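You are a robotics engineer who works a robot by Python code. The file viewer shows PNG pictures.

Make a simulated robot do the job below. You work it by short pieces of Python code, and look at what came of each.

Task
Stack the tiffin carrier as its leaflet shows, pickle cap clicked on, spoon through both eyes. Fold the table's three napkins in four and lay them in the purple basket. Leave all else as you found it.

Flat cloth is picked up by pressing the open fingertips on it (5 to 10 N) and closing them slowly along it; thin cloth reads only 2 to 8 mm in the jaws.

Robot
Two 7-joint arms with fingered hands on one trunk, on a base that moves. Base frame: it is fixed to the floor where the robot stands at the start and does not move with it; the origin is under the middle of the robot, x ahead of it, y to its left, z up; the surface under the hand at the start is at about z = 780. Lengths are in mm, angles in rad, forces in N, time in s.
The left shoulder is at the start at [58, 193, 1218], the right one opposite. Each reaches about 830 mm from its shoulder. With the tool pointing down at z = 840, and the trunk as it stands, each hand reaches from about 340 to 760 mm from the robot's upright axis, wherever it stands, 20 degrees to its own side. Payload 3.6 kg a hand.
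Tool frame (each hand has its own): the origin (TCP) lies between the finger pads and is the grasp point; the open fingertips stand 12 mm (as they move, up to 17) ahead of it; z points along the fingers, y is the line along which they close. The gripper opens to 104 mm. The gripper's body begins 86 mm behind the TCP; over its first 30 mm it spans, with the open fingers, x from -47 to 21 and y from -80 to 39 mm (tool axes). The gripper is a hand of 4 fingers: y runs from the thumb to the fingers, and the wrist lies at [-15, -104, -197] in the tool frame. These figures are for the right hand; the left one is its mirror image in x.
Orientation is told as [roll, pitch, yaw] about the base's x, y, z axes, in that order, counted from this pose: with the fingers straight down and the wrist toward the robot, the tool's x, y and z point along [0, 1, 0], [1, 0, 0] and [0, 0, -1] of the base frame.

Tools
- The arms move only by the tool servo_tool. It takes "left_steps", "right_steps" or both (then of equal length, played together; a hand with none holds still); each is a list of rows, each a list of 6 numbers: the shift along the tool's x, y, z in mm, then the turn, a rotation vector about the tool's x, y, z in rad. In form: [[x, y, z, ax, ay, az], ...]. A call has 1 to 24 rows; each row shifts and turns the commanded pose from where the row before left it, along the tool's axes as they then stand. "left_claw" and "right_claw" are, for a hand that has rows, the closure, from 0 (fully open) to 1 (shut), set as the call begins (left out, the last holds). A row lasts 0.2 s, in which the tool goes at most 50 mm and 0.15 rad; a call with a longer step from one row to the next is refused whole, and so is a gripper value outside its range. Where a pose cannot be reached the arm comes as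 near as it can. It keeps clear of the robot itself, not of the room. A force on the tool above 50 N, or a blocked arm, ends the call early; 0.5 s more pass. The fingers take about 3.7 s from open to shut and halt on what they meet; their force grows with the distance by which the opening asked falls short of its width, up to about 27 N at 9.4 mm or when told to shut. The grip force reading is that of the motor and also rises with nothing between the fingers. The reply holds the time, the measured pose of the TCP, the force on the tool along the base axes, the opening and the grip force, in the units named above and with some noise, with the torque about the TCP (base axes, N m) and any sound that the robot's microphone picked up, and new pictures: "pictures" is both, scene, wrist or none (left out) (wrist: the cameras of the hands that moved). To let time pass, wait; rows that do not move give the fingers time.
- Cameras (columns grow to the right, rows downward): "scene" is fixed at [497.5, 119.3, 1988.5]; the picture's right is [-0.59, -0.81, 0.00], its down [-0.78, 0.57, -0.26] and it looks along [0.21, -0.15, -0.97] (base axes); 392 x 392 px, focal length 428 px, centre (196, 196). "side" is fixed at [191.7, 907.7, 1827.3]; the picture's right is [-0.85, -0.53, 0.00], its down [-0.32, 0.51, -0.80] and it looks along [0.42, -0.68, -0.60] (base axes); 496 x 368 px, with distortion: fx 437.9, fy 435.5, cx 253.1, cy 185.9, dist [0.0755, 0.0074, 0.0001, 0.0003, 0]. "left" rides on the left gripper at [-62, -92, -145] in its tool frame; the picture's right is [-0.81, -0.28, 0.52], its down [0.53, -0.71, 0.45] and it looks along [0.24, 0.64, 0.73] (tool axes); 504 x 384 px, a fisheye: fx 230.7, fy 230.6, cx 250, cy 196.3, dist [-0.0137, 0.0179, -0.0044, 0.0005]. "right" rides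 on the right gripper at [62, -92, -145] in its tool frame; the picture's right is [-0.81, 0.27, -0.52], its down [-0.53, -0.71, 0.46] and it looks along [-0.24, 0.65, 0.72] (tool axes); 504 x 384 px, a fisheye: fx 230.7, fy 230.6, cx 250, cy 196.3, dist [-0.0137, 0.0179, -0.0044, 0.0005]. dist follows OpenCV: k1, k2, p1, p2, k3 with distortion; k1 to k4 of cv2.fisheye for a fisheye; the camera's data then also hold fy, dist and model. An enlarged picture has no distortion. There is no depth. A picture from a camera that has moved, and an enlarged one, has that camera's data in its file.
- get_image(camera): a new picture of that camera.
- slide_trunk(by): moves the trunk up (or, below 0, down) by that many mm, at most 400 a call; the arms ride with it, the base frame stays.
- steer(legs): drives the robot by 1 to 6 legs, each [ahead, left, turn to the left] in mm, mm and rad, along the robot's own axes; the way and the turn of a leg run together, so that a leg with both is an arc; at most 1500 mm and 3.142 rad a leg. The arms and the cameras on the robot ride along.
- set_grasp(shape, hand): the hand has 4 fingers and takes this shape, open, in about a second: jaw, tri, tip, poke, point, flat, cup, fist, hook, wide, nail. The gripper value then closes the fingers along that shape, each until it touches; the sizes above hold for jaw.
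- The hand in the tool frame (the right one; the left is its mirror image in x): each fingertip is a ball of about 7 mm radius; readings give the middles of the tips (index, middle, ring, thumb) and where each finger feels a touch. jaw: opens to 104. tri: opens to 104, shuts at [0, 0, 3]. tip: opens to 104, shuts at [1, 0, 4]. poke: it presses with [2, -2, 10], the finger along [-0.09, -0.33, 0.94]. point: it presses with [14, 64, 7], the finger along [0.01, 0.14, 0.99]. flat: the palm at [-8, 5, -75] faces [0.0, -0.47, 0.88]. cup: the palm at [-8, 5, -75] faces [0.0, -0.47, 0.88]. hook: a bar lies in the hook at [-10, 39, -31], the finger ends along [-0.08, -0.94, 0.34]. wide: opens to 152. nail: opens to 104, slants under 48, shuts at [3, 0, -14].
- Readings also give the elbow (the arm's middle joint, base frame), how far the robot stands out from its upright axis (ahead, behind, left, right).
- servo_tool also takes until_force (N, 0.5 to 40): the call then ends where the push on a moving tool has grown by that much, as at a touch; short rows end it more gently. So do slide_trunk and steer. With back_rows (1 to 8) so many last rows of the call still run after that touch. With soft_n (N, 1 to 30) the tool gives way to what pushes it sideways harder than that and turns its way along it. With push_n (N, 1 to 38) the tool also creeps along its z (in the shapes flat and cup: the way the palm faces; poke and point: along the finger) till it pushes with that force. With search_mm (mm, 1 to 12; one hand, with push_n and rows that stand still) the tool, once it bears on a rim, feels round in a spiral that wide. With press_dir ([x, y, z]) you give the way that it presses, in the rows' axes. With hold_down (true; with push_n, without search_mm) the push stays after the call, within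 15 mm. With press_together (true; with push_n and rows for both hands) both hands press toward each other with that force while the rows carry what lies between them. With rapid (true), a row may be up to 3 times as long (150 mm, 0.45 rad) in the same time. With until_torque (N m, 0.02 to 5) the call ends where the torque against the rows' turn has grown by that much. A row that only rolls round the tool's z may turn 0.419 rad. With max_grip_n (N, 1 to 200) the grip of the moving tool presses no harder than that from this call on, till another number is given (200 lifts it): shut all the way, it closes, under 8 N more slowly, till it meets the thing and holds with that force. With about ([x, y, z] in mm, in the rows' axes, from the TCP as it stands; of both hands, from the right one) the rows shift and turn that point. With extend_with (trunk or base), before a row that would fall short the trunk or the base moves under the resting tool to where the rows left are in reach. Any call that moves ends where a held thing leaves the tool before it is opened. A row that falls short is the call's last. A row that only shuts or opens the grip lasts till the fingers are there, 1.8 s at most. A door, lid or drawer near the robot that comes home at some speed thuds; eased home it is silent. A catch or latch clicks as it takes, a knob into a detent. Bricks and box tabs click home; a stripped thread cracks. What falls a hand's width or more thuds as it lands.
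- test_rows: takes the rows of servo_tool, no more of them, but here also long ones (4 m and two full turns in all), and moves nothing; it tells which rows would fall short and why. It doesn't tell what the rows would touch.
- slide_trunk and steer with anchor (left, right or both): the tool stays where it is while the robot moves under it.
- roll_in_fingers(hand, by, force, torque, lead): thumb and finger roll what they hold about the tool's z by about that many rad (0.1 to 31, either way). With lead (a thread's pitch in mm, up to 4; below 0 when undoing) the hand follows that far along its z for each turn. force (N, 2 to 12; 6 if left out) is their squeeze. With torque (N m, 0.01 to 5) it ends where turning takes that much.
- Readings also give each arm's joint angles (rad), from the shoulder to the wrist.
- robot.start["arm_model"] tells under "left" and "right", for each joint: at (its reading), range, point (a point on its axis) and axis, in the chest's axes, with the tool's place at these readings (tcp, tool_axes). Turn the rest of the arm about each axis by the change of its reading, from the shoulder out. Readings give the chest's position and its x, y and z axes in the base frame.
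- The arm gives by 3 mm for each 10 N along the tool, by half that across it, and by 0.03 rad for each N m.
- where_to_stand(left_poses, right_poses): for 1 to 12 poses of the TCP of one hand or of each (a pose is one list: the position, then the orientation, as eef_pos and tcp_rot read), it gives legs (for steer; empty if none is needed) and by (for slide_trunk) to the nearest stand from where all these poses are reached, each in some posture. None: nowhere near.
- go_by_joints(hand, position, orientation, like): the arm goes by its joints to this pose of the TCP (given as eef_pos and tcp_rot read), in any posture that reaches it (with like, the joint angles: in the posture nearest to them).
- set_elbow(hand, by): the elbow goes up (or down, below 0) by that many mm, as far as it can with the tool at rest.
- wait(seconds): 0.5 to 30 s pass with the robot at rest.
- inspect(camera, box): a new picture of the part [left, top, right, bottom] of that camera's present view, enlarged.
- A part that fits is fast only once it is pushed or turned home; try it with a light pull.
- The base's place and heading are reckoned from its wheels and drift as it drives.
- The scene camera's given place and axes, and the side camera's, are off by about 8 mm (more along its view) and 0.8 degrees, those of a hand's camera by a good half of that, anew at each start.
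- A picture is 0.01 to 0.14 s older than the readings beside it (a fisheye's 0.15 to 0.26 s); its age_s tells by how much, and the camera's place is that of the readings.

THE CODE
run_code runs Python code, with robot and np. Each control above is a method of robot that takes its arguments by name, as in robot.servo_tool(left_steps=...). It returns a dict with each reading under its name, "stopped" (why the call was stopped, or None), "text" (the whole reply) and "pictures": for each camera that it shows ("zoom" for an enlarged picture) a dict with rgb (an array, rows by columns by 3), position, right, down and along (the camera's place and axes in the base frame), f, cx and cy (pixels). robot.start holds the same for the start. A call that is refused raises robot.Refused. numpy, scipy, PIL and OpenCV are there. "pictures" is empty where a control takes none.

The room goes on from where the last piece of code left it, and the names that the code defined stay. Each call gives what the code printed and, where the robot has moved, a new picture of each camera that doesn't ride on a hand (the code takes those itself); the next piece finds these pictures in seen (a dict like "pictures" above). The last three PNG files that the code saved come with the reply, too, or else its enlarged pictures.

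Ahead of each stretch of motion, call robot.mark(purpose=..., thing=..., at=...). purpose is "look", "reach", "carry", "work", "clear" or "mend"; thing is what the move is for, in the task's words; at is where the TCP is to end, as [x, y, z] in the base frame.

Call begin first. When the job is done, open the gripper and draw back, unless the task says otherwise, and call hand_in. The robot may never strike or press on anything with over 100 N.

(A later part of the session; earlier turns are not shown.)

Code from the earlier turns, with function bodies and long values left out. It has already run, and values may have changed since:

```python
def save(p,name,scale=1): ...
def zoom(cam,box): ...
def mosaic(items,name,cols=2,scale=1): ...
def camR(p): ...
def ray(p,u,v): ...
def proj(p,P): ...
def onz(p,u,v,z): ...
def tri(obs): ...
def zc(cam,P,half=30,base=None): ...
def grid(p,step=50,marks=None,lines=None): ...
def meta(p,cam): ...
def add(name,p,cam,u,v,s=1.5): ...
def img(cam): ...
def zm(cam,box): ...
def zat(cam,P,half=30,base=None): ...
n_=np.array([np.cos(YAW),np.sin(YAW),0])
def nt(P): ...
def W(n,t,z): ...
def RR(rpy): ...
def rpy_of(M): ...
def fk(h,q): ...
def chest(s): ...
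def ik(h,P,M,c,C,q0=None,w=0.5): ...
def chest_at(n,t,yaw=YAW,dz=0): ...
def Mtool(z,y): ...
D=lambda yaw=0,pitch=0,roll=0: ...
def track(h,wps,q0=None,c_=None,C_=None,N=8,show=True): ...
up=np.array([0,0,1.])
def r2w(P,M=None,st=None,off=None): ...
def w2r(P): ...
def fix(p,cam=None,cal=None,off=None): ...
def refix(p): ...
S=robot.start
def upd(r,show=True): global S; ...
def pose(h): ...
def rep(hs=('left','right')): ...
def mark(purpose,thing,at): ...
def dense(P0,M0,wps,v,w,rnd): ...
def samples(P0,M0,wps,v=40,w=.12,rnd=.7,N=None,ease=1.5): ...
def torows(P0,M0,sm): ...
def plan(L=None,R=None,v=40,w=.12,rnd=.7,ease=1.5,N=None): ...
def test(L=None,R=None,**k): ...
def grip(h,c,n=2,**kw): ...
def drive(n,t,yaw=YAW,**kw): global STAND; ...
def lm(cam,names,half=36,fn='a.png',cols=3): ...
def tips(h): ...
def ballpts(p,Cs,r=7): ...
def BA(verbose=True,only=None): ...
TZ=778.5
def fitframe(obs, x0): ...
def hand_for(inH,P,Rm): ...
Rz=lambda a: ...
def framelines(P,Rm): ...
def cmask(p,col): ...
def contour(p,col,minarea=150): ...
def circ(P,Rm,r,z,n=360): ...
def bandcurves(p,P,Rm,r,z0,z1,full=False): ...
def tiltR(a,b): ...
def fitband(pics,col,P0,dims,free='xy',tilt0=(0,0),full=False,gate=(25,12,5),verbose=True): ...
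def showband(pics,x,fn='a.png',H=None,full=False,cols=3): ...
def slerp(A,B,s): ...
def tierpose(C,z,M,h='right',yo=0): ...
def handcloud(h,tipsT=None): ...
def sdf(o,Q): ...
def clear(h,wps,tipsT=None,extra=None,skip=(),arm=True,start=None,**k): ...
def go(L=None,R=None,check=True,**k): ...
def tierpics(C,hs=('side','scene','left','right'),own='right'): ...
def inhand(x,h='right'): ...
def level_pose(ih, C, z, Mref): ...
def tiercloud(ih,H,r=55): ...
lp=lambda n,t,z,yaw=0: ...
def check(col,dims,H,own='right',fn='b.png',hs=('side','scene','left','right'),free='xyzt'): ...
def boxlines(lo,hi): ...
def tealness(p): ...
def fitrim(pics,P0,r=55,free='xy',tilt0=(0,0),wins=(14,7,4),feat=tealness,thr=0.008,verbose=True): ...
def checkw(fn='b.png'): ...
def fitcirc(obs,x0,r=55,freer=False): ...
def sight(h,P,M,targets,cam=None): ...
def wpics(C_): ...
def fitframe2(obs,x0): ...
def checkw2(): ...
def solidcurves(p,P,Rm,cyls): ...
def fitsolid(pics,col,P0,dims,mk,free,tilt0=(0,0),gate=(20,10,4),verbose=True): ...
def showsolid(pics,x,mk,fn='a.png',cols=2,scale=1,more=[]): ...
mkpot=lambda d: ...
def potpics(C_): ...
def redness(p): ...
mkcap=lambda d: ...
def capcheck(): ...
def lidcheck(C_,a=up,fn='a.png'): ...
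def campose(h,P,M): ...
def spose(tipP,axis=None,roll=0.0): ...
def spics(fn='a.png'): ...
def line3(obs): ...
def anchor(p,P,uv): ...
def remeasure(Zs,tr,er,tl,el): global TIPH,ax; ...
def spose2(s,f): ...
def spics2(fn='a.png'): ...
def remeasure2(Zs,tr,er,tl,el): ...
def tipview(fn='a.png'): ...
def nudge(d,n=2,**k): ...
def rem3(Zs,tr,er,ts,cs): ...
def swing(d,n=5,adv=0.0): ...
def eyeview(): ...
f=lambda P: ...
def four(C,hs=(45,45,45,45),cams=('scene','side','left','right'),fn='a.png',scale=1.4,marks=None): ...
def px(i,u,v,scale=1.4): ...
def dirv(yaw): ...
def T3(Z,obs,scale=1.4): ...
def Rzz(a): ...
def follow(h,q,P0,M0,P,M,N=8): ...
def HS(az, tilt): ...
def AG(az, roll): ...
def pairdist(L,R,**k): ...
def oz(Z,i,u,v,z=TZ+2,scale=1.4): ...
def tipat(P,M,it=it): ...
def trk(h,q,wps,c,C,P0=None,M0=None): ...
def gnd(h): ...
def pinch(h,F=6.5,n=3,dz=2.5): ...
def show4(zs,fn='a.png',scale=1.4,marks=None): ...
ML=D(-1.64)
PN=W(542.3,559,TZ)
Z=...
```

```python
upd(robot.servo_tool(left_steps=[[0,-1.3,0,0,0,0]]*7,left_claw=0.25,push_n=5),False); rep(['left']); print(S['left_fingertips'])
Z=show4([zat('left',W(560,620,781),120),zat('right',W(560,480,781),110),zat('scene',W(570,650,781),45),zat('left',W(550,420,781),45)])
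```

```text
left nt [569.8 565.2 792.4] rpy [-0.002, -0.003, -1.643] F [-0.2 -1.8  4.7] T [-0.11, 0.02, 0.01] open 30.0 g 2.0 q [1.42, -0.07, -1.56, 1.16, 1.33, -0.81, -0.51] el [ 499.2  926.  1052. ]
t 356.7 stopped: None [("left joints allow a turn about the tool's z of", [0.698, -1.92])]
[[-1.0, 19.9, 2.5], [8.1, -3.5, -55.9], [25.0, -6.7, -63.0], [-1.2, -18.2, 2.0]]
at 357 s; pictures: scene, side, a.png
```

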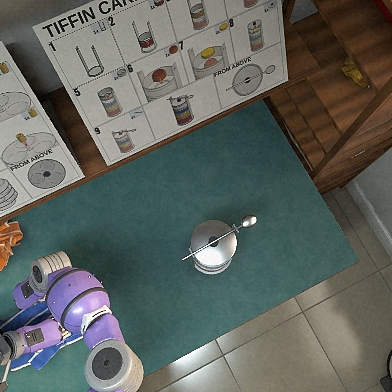

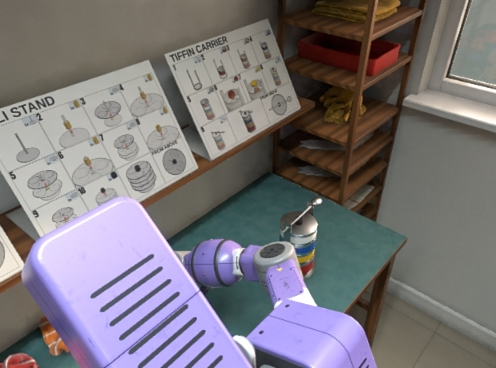

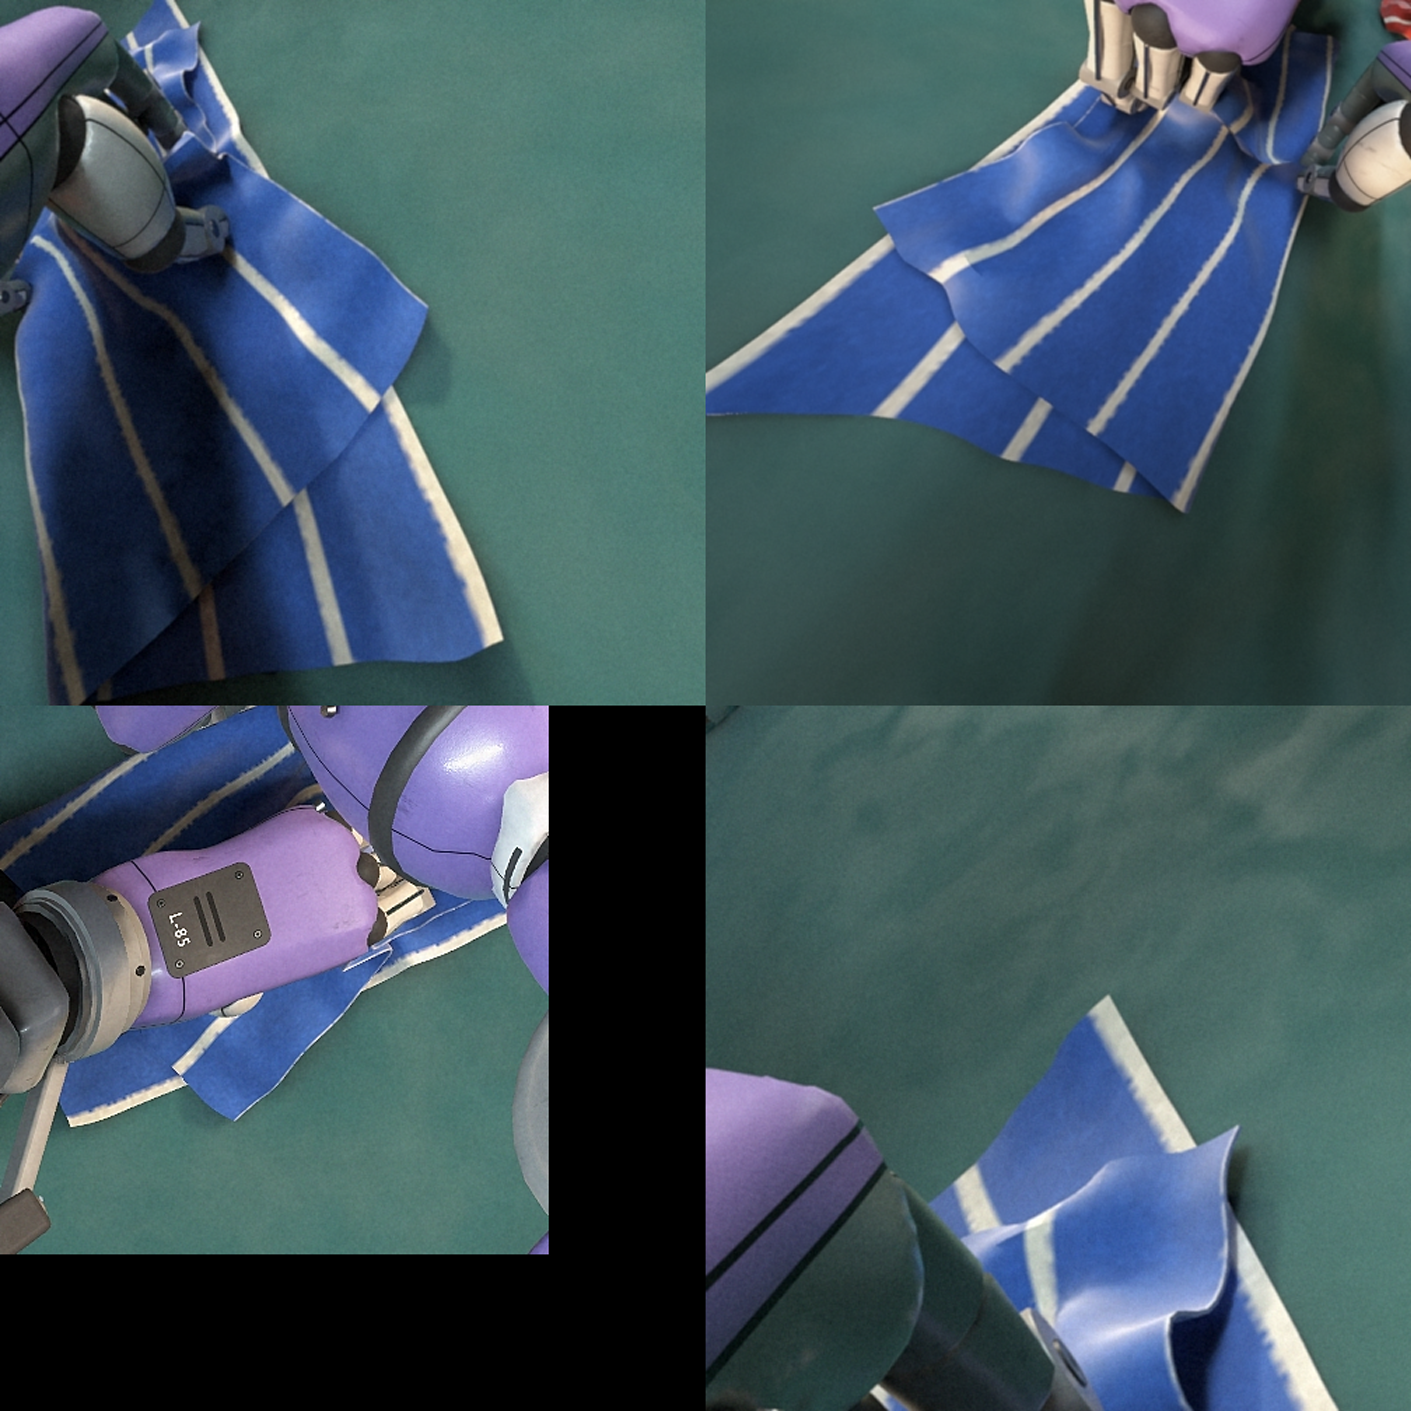

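```python
print(S['text'][:1500])
upd(robot.wait(seconds=0.5),False); rep(); print(S['left_fingertips'],S['right_fingertips'])
Z=show4([zat('left',W(560,620,781),120),zat('right',W(560,480,781),110),zat('scene',W(570,600,781),60),zat('left',W(550,520,781),70)])
```

```text
clock: 356.7
left_eef_pos: [652.5, 466.0, 792.4]
left_tcp_rot: [-0.002, -0.003, -1.81]
left_wrist_force: [-0.5, -1.7, 4.7]
left_wrist_torque: [-0.11, 0.02, 0.01]
left_opening: 30.0
left_grasp_force: 2.0
left_shape: tip
left_fingertips: [[-1.0, 19.9, 2.5], [8.1, -3.5, -55.9], [25.0, -6.7, -63.0], [-1.2, -18.2, 2.0]]
left_joint angles: [1.417, -0.066, -1.555, 1.162, 1.332, -0.81, -0.508]
left_elbow: [632.0, 841.0, 1052.0]
right_eef_pos: [760.2, 444.1, 800.7]
right_tcp_rot: [0.002, 0.003, 1.405]
right_wrist_force: [0.3, 0.1, 0.7]
right_wrist_torque: [-0.08, 0.04, 0.03]
right_opening: 0.0
right_grasp_force: 27.1
right_shape: tip
right_fingertips: [[2.7, -0.7, 2.6], [-7.3, -3.4, -59.1], [-25.3, -4.0, -65.7], [-1.3, -13.1, 3.7]]
right_joint angles: [1.522, 0.798, -1.524, 1.131, 2.098, -1.051, -1.538]
right_elbow: [493.0, 318.0, 1113.0]
left joints allow a turn about the tool's z of: [0.698, -1.92]
trunk travel left (down, up): [-447.0, 89.0]
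robot x, y, heading: [291.3, 755.0, -0.168]
stands out: [570.0, 260.0, 260.0, 470.0]
chest position: [331.9, 748.1, 1225.6]
chest axes: [[0.9031, -0.1577, -0.3994], [0.172, 0.9851, 0.0], [0.3934, -0.0687, 0.9168]]
left nt [569.3 565.5 793. ] rpy [-0.004, -0.003, -1.643] F [-1.5 -0.5  6.2] T [-0.15, 0.04, -0.02] open 25.2 g 0.9 q [1.42, -0.06, -1.56, 1.17, 1.33, -0.81, -0.51] el [ 500.2  926.2 1052. ]
right nt [679.6 561.5 800.8] rpy [0.002, 0.003, 1.572] F [0.3 0.1 0.6] T [-0.07, 0.05, 0.04] open 0.0 g 26.4 q [1.52, 0.8, -1.52, 1.13, 2.1, -1.05, -1.54] el [ 439.9  388.1 1113. ]
t 357.3 stopped: None [('left_mean force', [-1.4, -0.7, 5.75]), ('right_mean force', [0.29, 0.12, 0.7])]
[[0.3, 19.8, 3.4], [8.1, -3.7, -51.0], [25.0, -6.7, -58.9], [1.1, -19.8, 3.1]] [[2.7, -0.7, 2.6], [-7.3, -3.4, -59.1], [-25.3, -4.0, -65.7], [-1.3, -13.1, 3.7]]
at 357 s; pictures: scene, side, a.png
```

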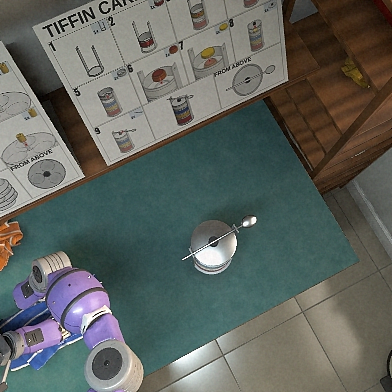

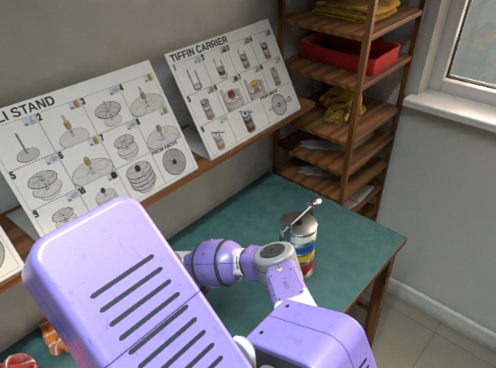

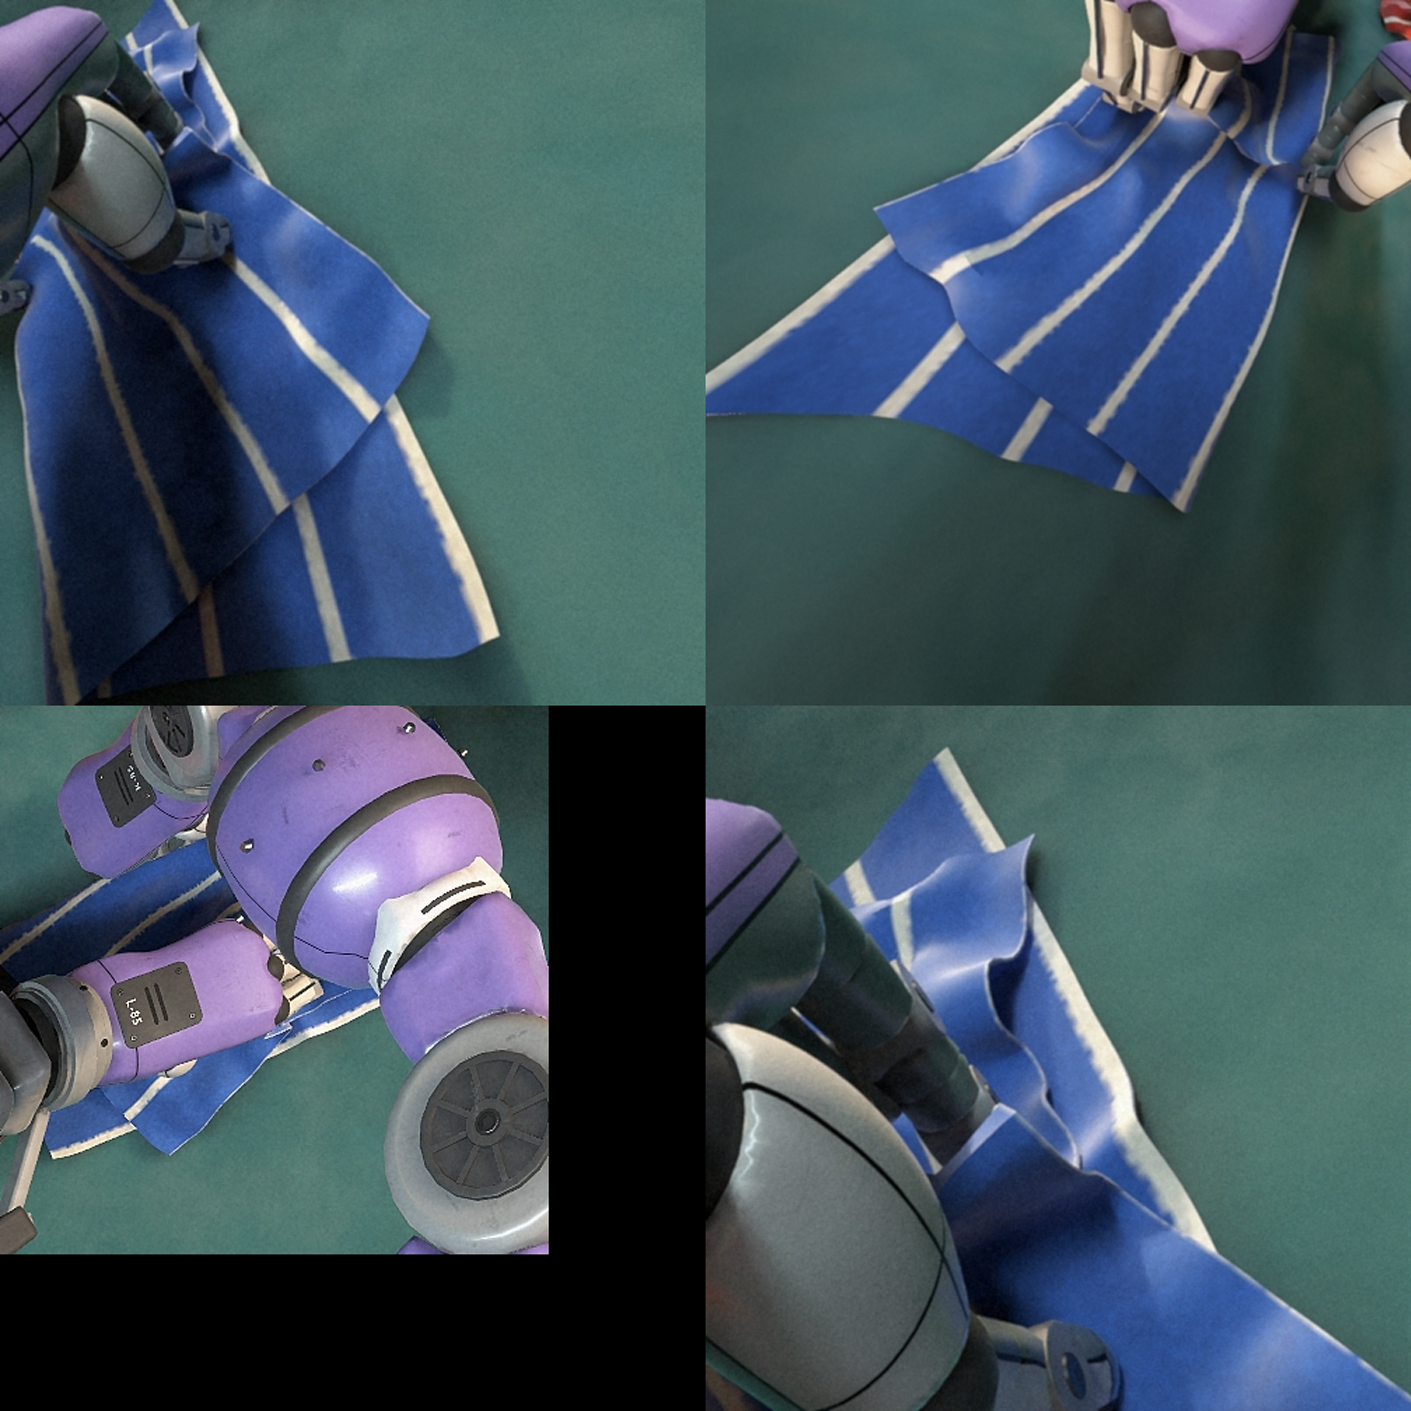

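```python
cL=T3(Z,{0:(430,318),2:(172,1154)}); sL=T3(Z,{0:(375,420),2:(128,1117)}); lL=T3(Z,{0:(498,636),2:(52,1158)})
cR=T3(Z,{1:(875,208),3:(1033,835)}); sR=T3(Z,{1:(935,275),3:(897,900)}); lR=oz(Z,3,947,748); print(nt(lR))
s0=oz(Z,0,232,255,TZ+4); print('stripe at thumb',nt(s0)); th=tips('left')[3]; ix=tips('left')[0]; print(nt(th),nt(ix))
u=(s0-sL)[:2]; u/=np.linalg.norm(u); v=np.array([-u[1],u[0]]); 
if v@(sL-cL)[:2]<0: v=-v
print('thumb in the corner frame',(th-cL)[:2]@u,(th-cL)[:2]@v)
```

```text
[517.2 648.3 781.6] [0.1, 0.1]
[548.3 664.5 780. ] [0.7, 0.7]
[546.3 709.5 784.5] [0.2, 0.2]
[528.4 462.2 785.2] [0.1, 0.1]
[562.2 452.8 789.8] [3.0, 3.0]
[536.2 402.8 780.5]
stripe at thumb [569.7 596.  782.5]
[571.8 585.2 789.9] [568.1 545.7 789.7]
thumb in the corner frame 76.5327990996894 33.268129189925155
at 357 s; pictures: none, as the robot has not moved
```

```python
mark('mend','spread the blue napkin top layer',W(590,612,800))
Pl,Ml=pose('left'); tt=np.array(S['left_fingertips'][3]); 
upd(robot.servo_tool(left_steps=[[0,0,0,-0.1,0,0]]*3,about=[float(x) for x in tt+[0,0,3]],push_n=4),False); rep(['left']); print([nt(x) for x in tips('left')[[0,3]]])
```

```text
left nt [570.3 566.3 798.7] rpy [-0.004, -0.295, -1.645] F [-0.5 -4.1  9.7] T [0.03, -0.02, 0.03] open 45.0 g 0.0 q [1.27, 0.07, -1.41, 1.24, 1.52, -0.66, -0.84] el [ 478.7  968.4 1016. ]
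t 358.4 stopped: None [('left_touch', [None, None, None, [-4.8, -27.1, 11.2]]), ("left joints allow a turn about the tool's z of", [0.873, -0.175])]
[array([567.9, 534.9, 803.8]), array([570.4, 589.2, 789.2])]
at 358 s; pictures: scene, side
```

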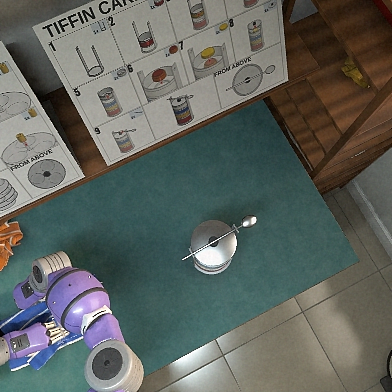

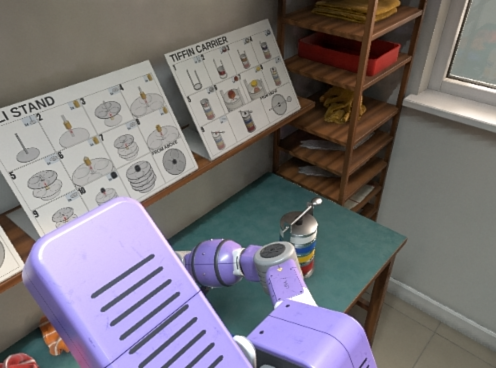

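```python
upd(robot.servo_tool(left_steps=[[0,0,-0.5,0,0,0]]*2+[[0]*6]*4),False); rep(['left']); print(S['left_fingertips'],[nt(x) for x in tips('left')[[0,3]]])
Z=show4([zat('left',W(560,620,781),120),zat('right',W(560,480,781),110),zat('scene',W(570,600,781),60),zat('left',W(550,520,781),70)])
```

```text
left nt [573.1 571.9 804.4] rpy [-0.002, -0.258, -1.639] F [-1.3  9.  24.4] T [1.42, -0.24, 0.08] open 78.8 g 0.1 q [1.3, 0.07, -1.42, 1.26, 1.48, -0.68, -0.77] el [ 484.6  969.3 1023. ]
t 361.1 stopped: None [('left_mean force', [0.4, 6.19, 23.2]), ('right_mean force', [0.2, 0.25, 0.7]), ("left joints allow a turn about the tool's z of", [0.873, -0.175])]
[[0.2, 46.2, 3.6], [9.1, -3.5, -46.9], [24.8, -7.0, -55.3], [-0.4, -50.9, 2.4]] [array([570.2, 526.4, 812.7]), array([575.9, 620.4, 789.1])]
at 361 s; pictures: scene, side, a.png
```

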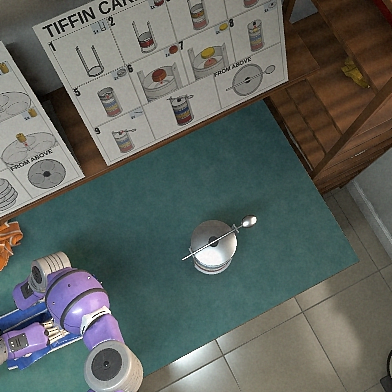

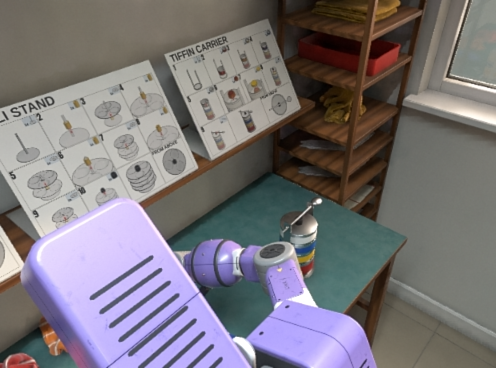

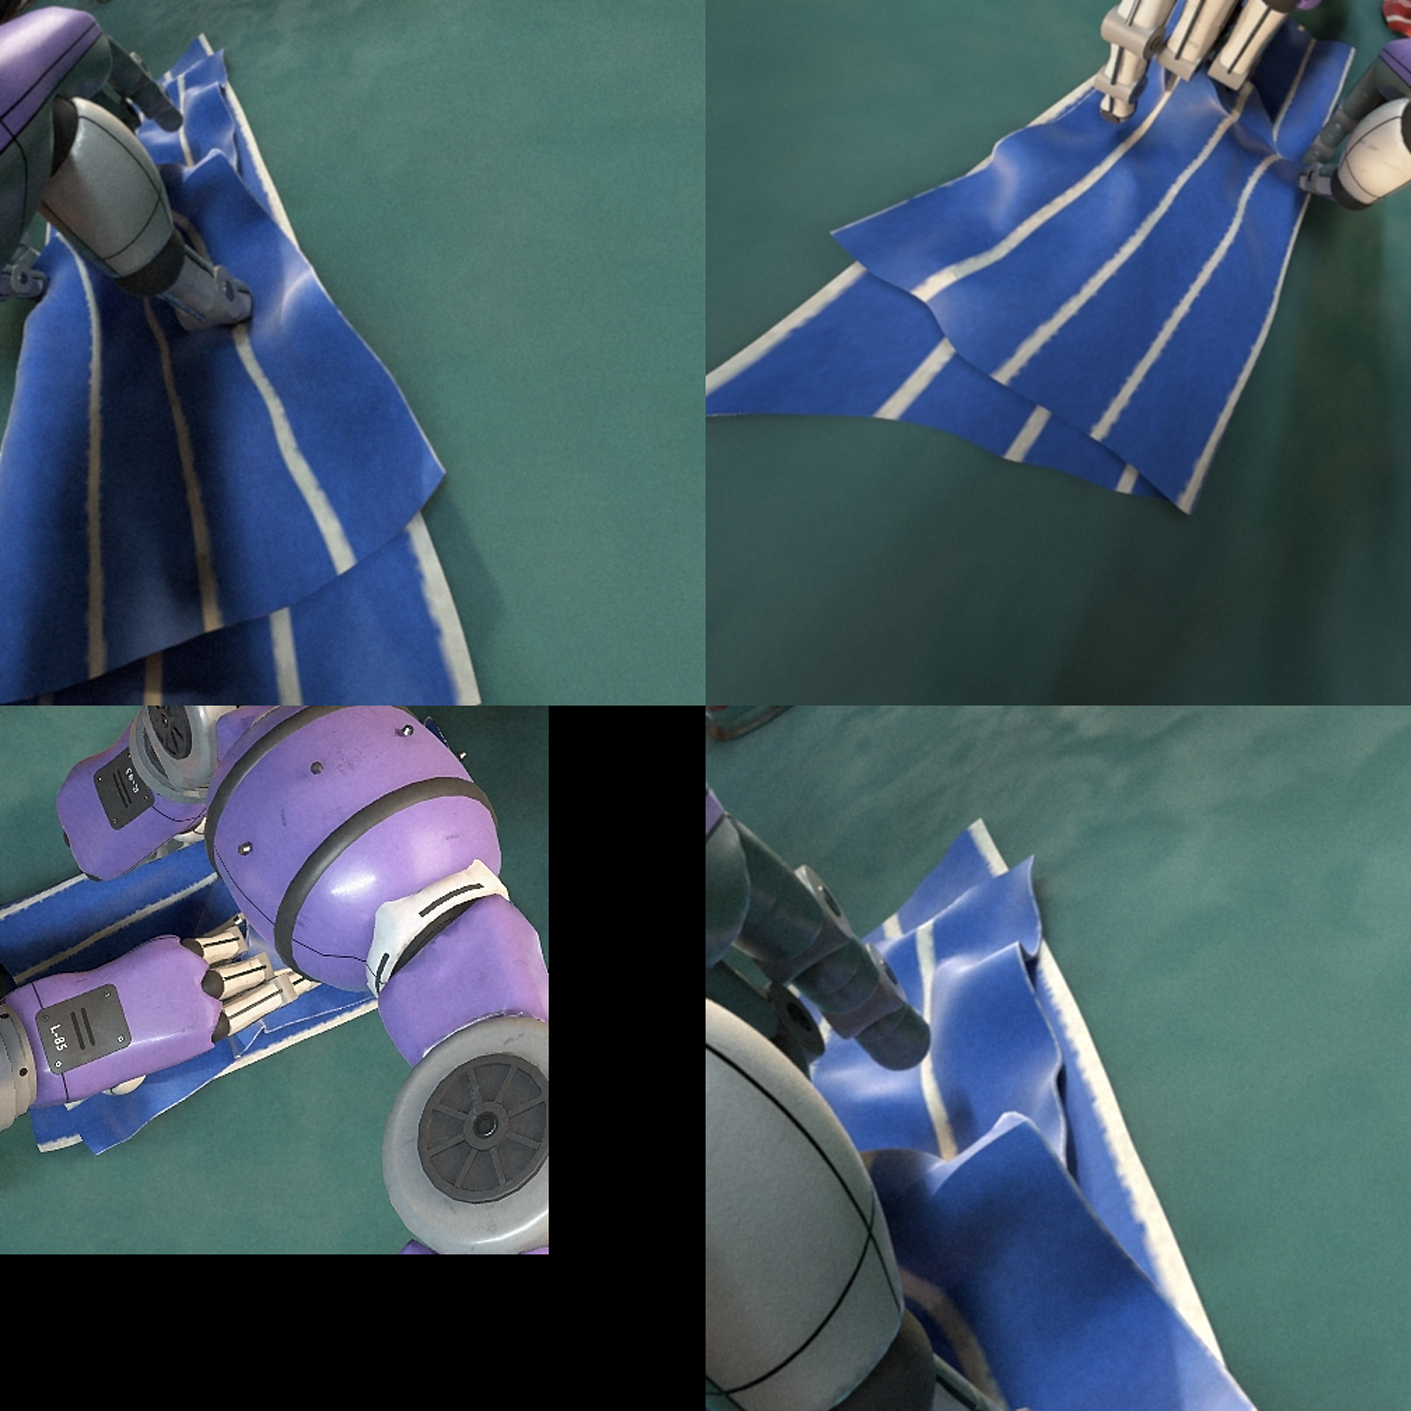

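```python
def rowsW(h,d,n): 
    v=pose(h)[1].T@d/n; return [[float(x) for x in v]+[0,0,0]]*n
upd(robot.servo_tool(left_steps=rowsW('left',6*up,2)+[[0]*6]),False); rep(['left']); print([nt(x) for x in tips('left')[[0,3]]])
th=tips('left')[3]; d=W(591,641,th[2])-th
upd(robot.servo_tool(left_steps=rowsW('left',d,5),push_n=5),False); rep(['left']); print([nt(x) for x in tips('left')[[0,3]]])
Z=show4([zat('left',W(560,660,781),120),zat('right',W(560,480,781),110),zat('scene',W(570,600,781),60),zat('left',W(550,520,781),60)])
```

```text
left nt [571.8 570.7 805.1] rpy [-0.002, -0.279, -1.641] F [-0.3  3.8 10.3] T [0.51, -0.08, 0.01] open 78.0 g 0.1 q [1.28, 0.08, -1.41, 1.26, 1.49, -0.67, -0.79] el [ 482.3  971.  1020. ]
t 362.2 stopped: None [("left joints allow a turn about the tool's z of", [0.873, -0.175])]
[array([568.9, 525.4, 814.4]), array([576.9, 612.5, 790.3])]
left nt [584.2 595.1 804.8] rpy [-0.003, -0.293, -1.645] F [-1.3 -4.6 11.3] T [0.3, 0.0, 0.01] open 77.0 g 0.1 q [1.27, 0.14, -1.37, 1.28, 1.56, -0.7, -0.89] el [ 480.5  989.9 1018. ]
t 363.7 stopped: None [("left joints allow a turn about the tool's z of", [1.047, -0.175])]
[array([581.1, 550. , 814.7]), array([585.7, 634.3, 790.2])]
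at 364 s; pictures: scene, side, a.png
```

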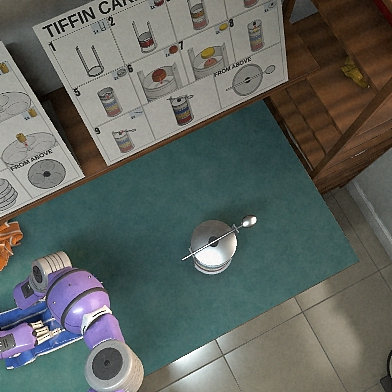

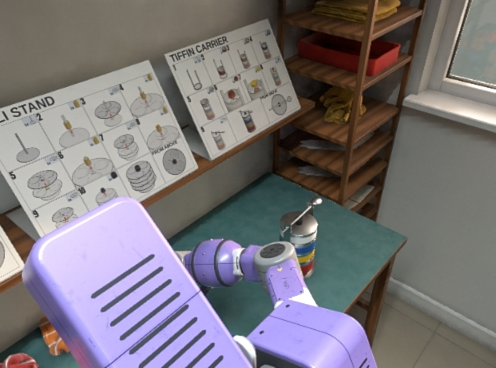

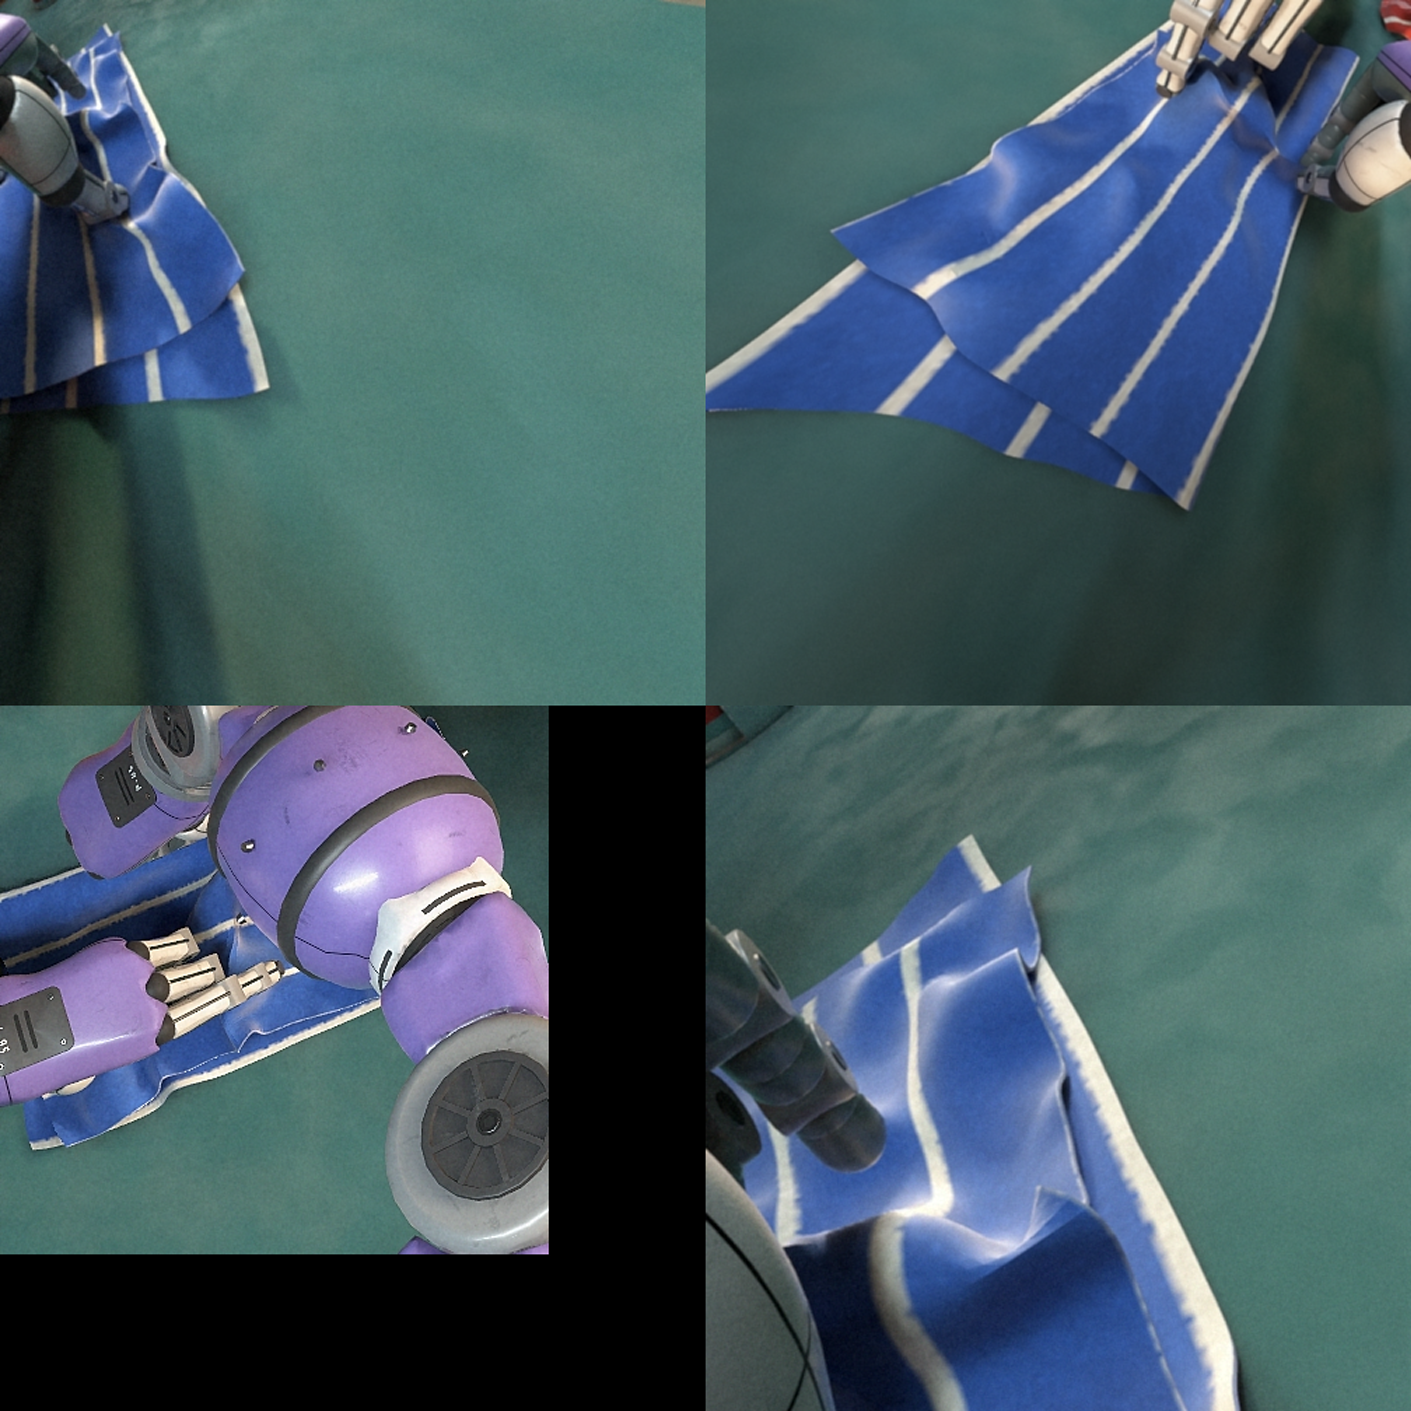

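```python
Pl,Ml=pose('left'); ML=D(-1.64)
mark('reach','open end of the blue napkin middle line',W(548,559,793))
go([(Pl+16*up,Ml),(W(560,575,826),D(-1.64,-0.1)),(W(546,560,815),ML)],None,lc=0.64,v=9,hold=2,max_grip_n=10)
print(S['left_fingertips'])
Z=show4([zat('left',W(548,560,781),60),zat('scene',W(548,560,781),22),zat('left',W(560,660,781),100),zat('right',W(560,480,781),110)],marks=gnd('left'))
```

```text
left nt [546.8 563.4 809.3] rpy [0.0, -0.003, -1.638] F [0.3 0.  0. ] T [-0.01, 0.03, -0.02] open 36.0 g 0.0 q [1.4, -0.03, -1.53, 1.31, 1.21, -0.86, -0.36] el [ 499.7  936.2 1048. ]
t 366.7 stopped: None [('left_mean force', [0.25, -0.04, 0.0]), ('right_mean force', [-0.09, 0.32, 0.6]), ("left joints allow a turn about the tool's z of", [0.873, -1.92])]
[[-0.2, 26.3, 4.4], [9.1, -3.5, -46.9], [24.8, -7.0, -55.3], [-0.8, -26.8, 3.4]]
at 367 s; pictures: scene, side, a.png
```

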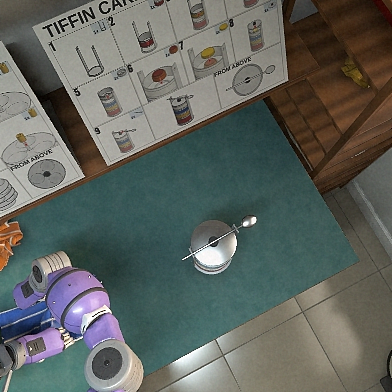

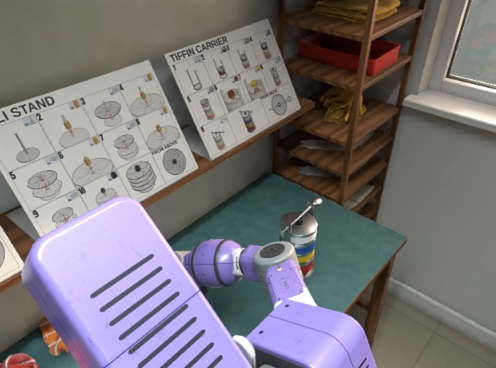

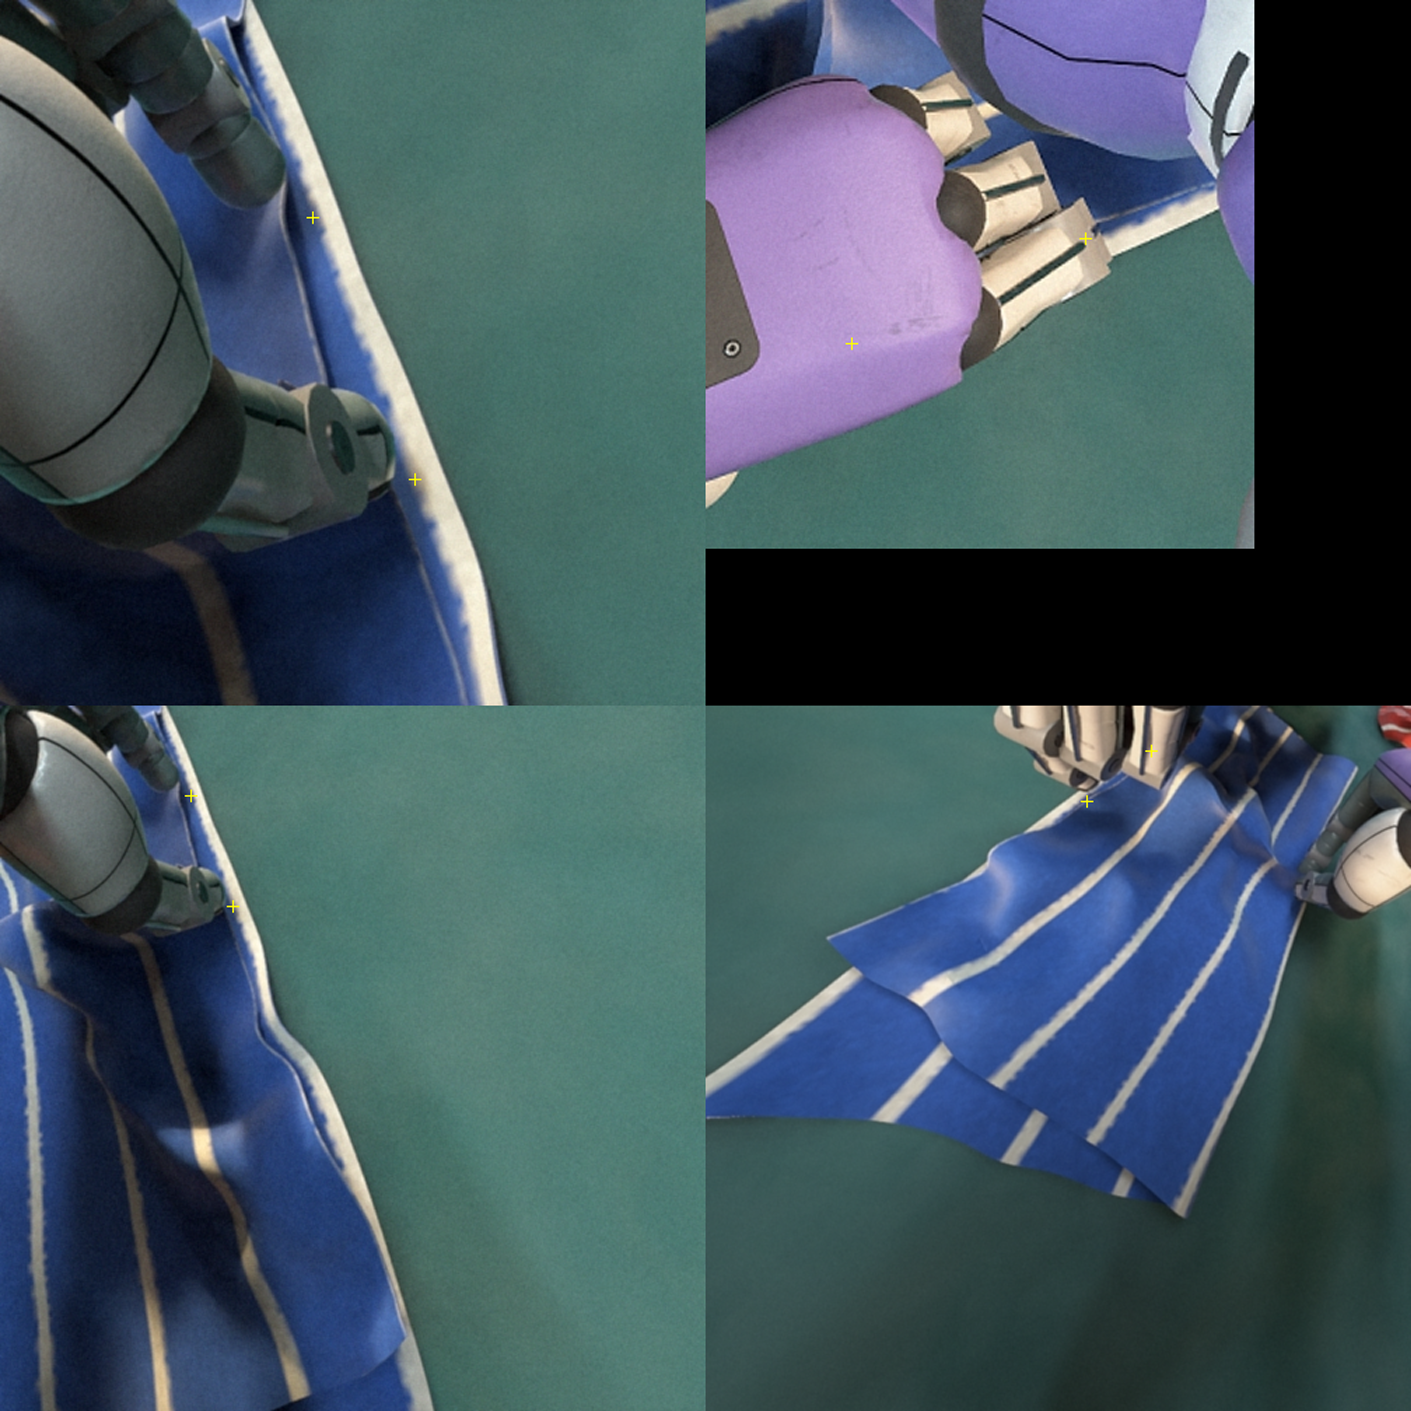

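```python
mark('work','pinch the open end of the middle line',W(546,558,792))
go([(W(545.8,558,797),ML)],None,v=6,show=False)
upd(robot.servo_tool(left_steps=[[0,0,1.2,0,0,0]]*2+[[0]*6]*2,push_n=6.5),False); rep(['left'])
Zb=show4([zat('left',W(548,560,781),60),zat('right',W(548,560,781),60)],fn='b.png')
upd(robot.servo_tool(left_steps=[[0]*6]*6,left_claw=1.0,push_n=6.5,max_grip_n=10),False); rep(['left']); print(S['left_fingertips'])
Z=show4([zat('left',W(548,560,781),50),zat('scene',W(548,560,781),30),zat('left',W(560,620,781),110),zat('right',W(560,480,781),110)])
```

```text
left nt [546.2 556.7 793.1] rpy [0.0, -0.003, -1.638] F [-0.6  0.9  8.4] T [0.15, -0.06, 0.02] open 36.8 g 0.1 q [1.38, -0.07, -1.54, 1.24, 1.21, -0.83, -0.4] el [ 493.1  926.1 1042. ]
t 369.0 stopped: None [('left_mean force', [-0.37, 0.96, 8.27]), ('right_mean force', [-0.11, 0.29, 0.59]), ("left joints allow a turn about the tool's z of", [0.698, -1.92])]
left nt [545.8 557.6 793.4] rpy [0.0, -0.003, -1.638] F [-0.5  1.8  4.4] T [0.06, -0.03, 0.01] open 0.0 g 0.1 q [1.38, -0.06, -1.54, 1.25, 1.21, -0.83, -0.4] el [ 493.   927.1 1042. ]
t 371.6 stopped: stopped in row 3 (left hand): the held thing left the tool; the commanded pose is now the measured one [('left_mean force', [0.27, 1.79, 4.4]), ('right_mean force', [-0.15, 0.28, 0.57]), ("left joints allow a turn about the tool's z of", [0.698, -1.92]), ('stopped in row 3 (left hand)', 'the held thing left the tool; the commanded pose is now the measured one')]
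[[-1.5, 1.0, 3.3], [9.1, -3.5, -46.9], [24.8, -7.0, -55.3], [0.1, -14.2, 3.9]]
at 372 s; pictures: scene, side, b.png, a.png
```

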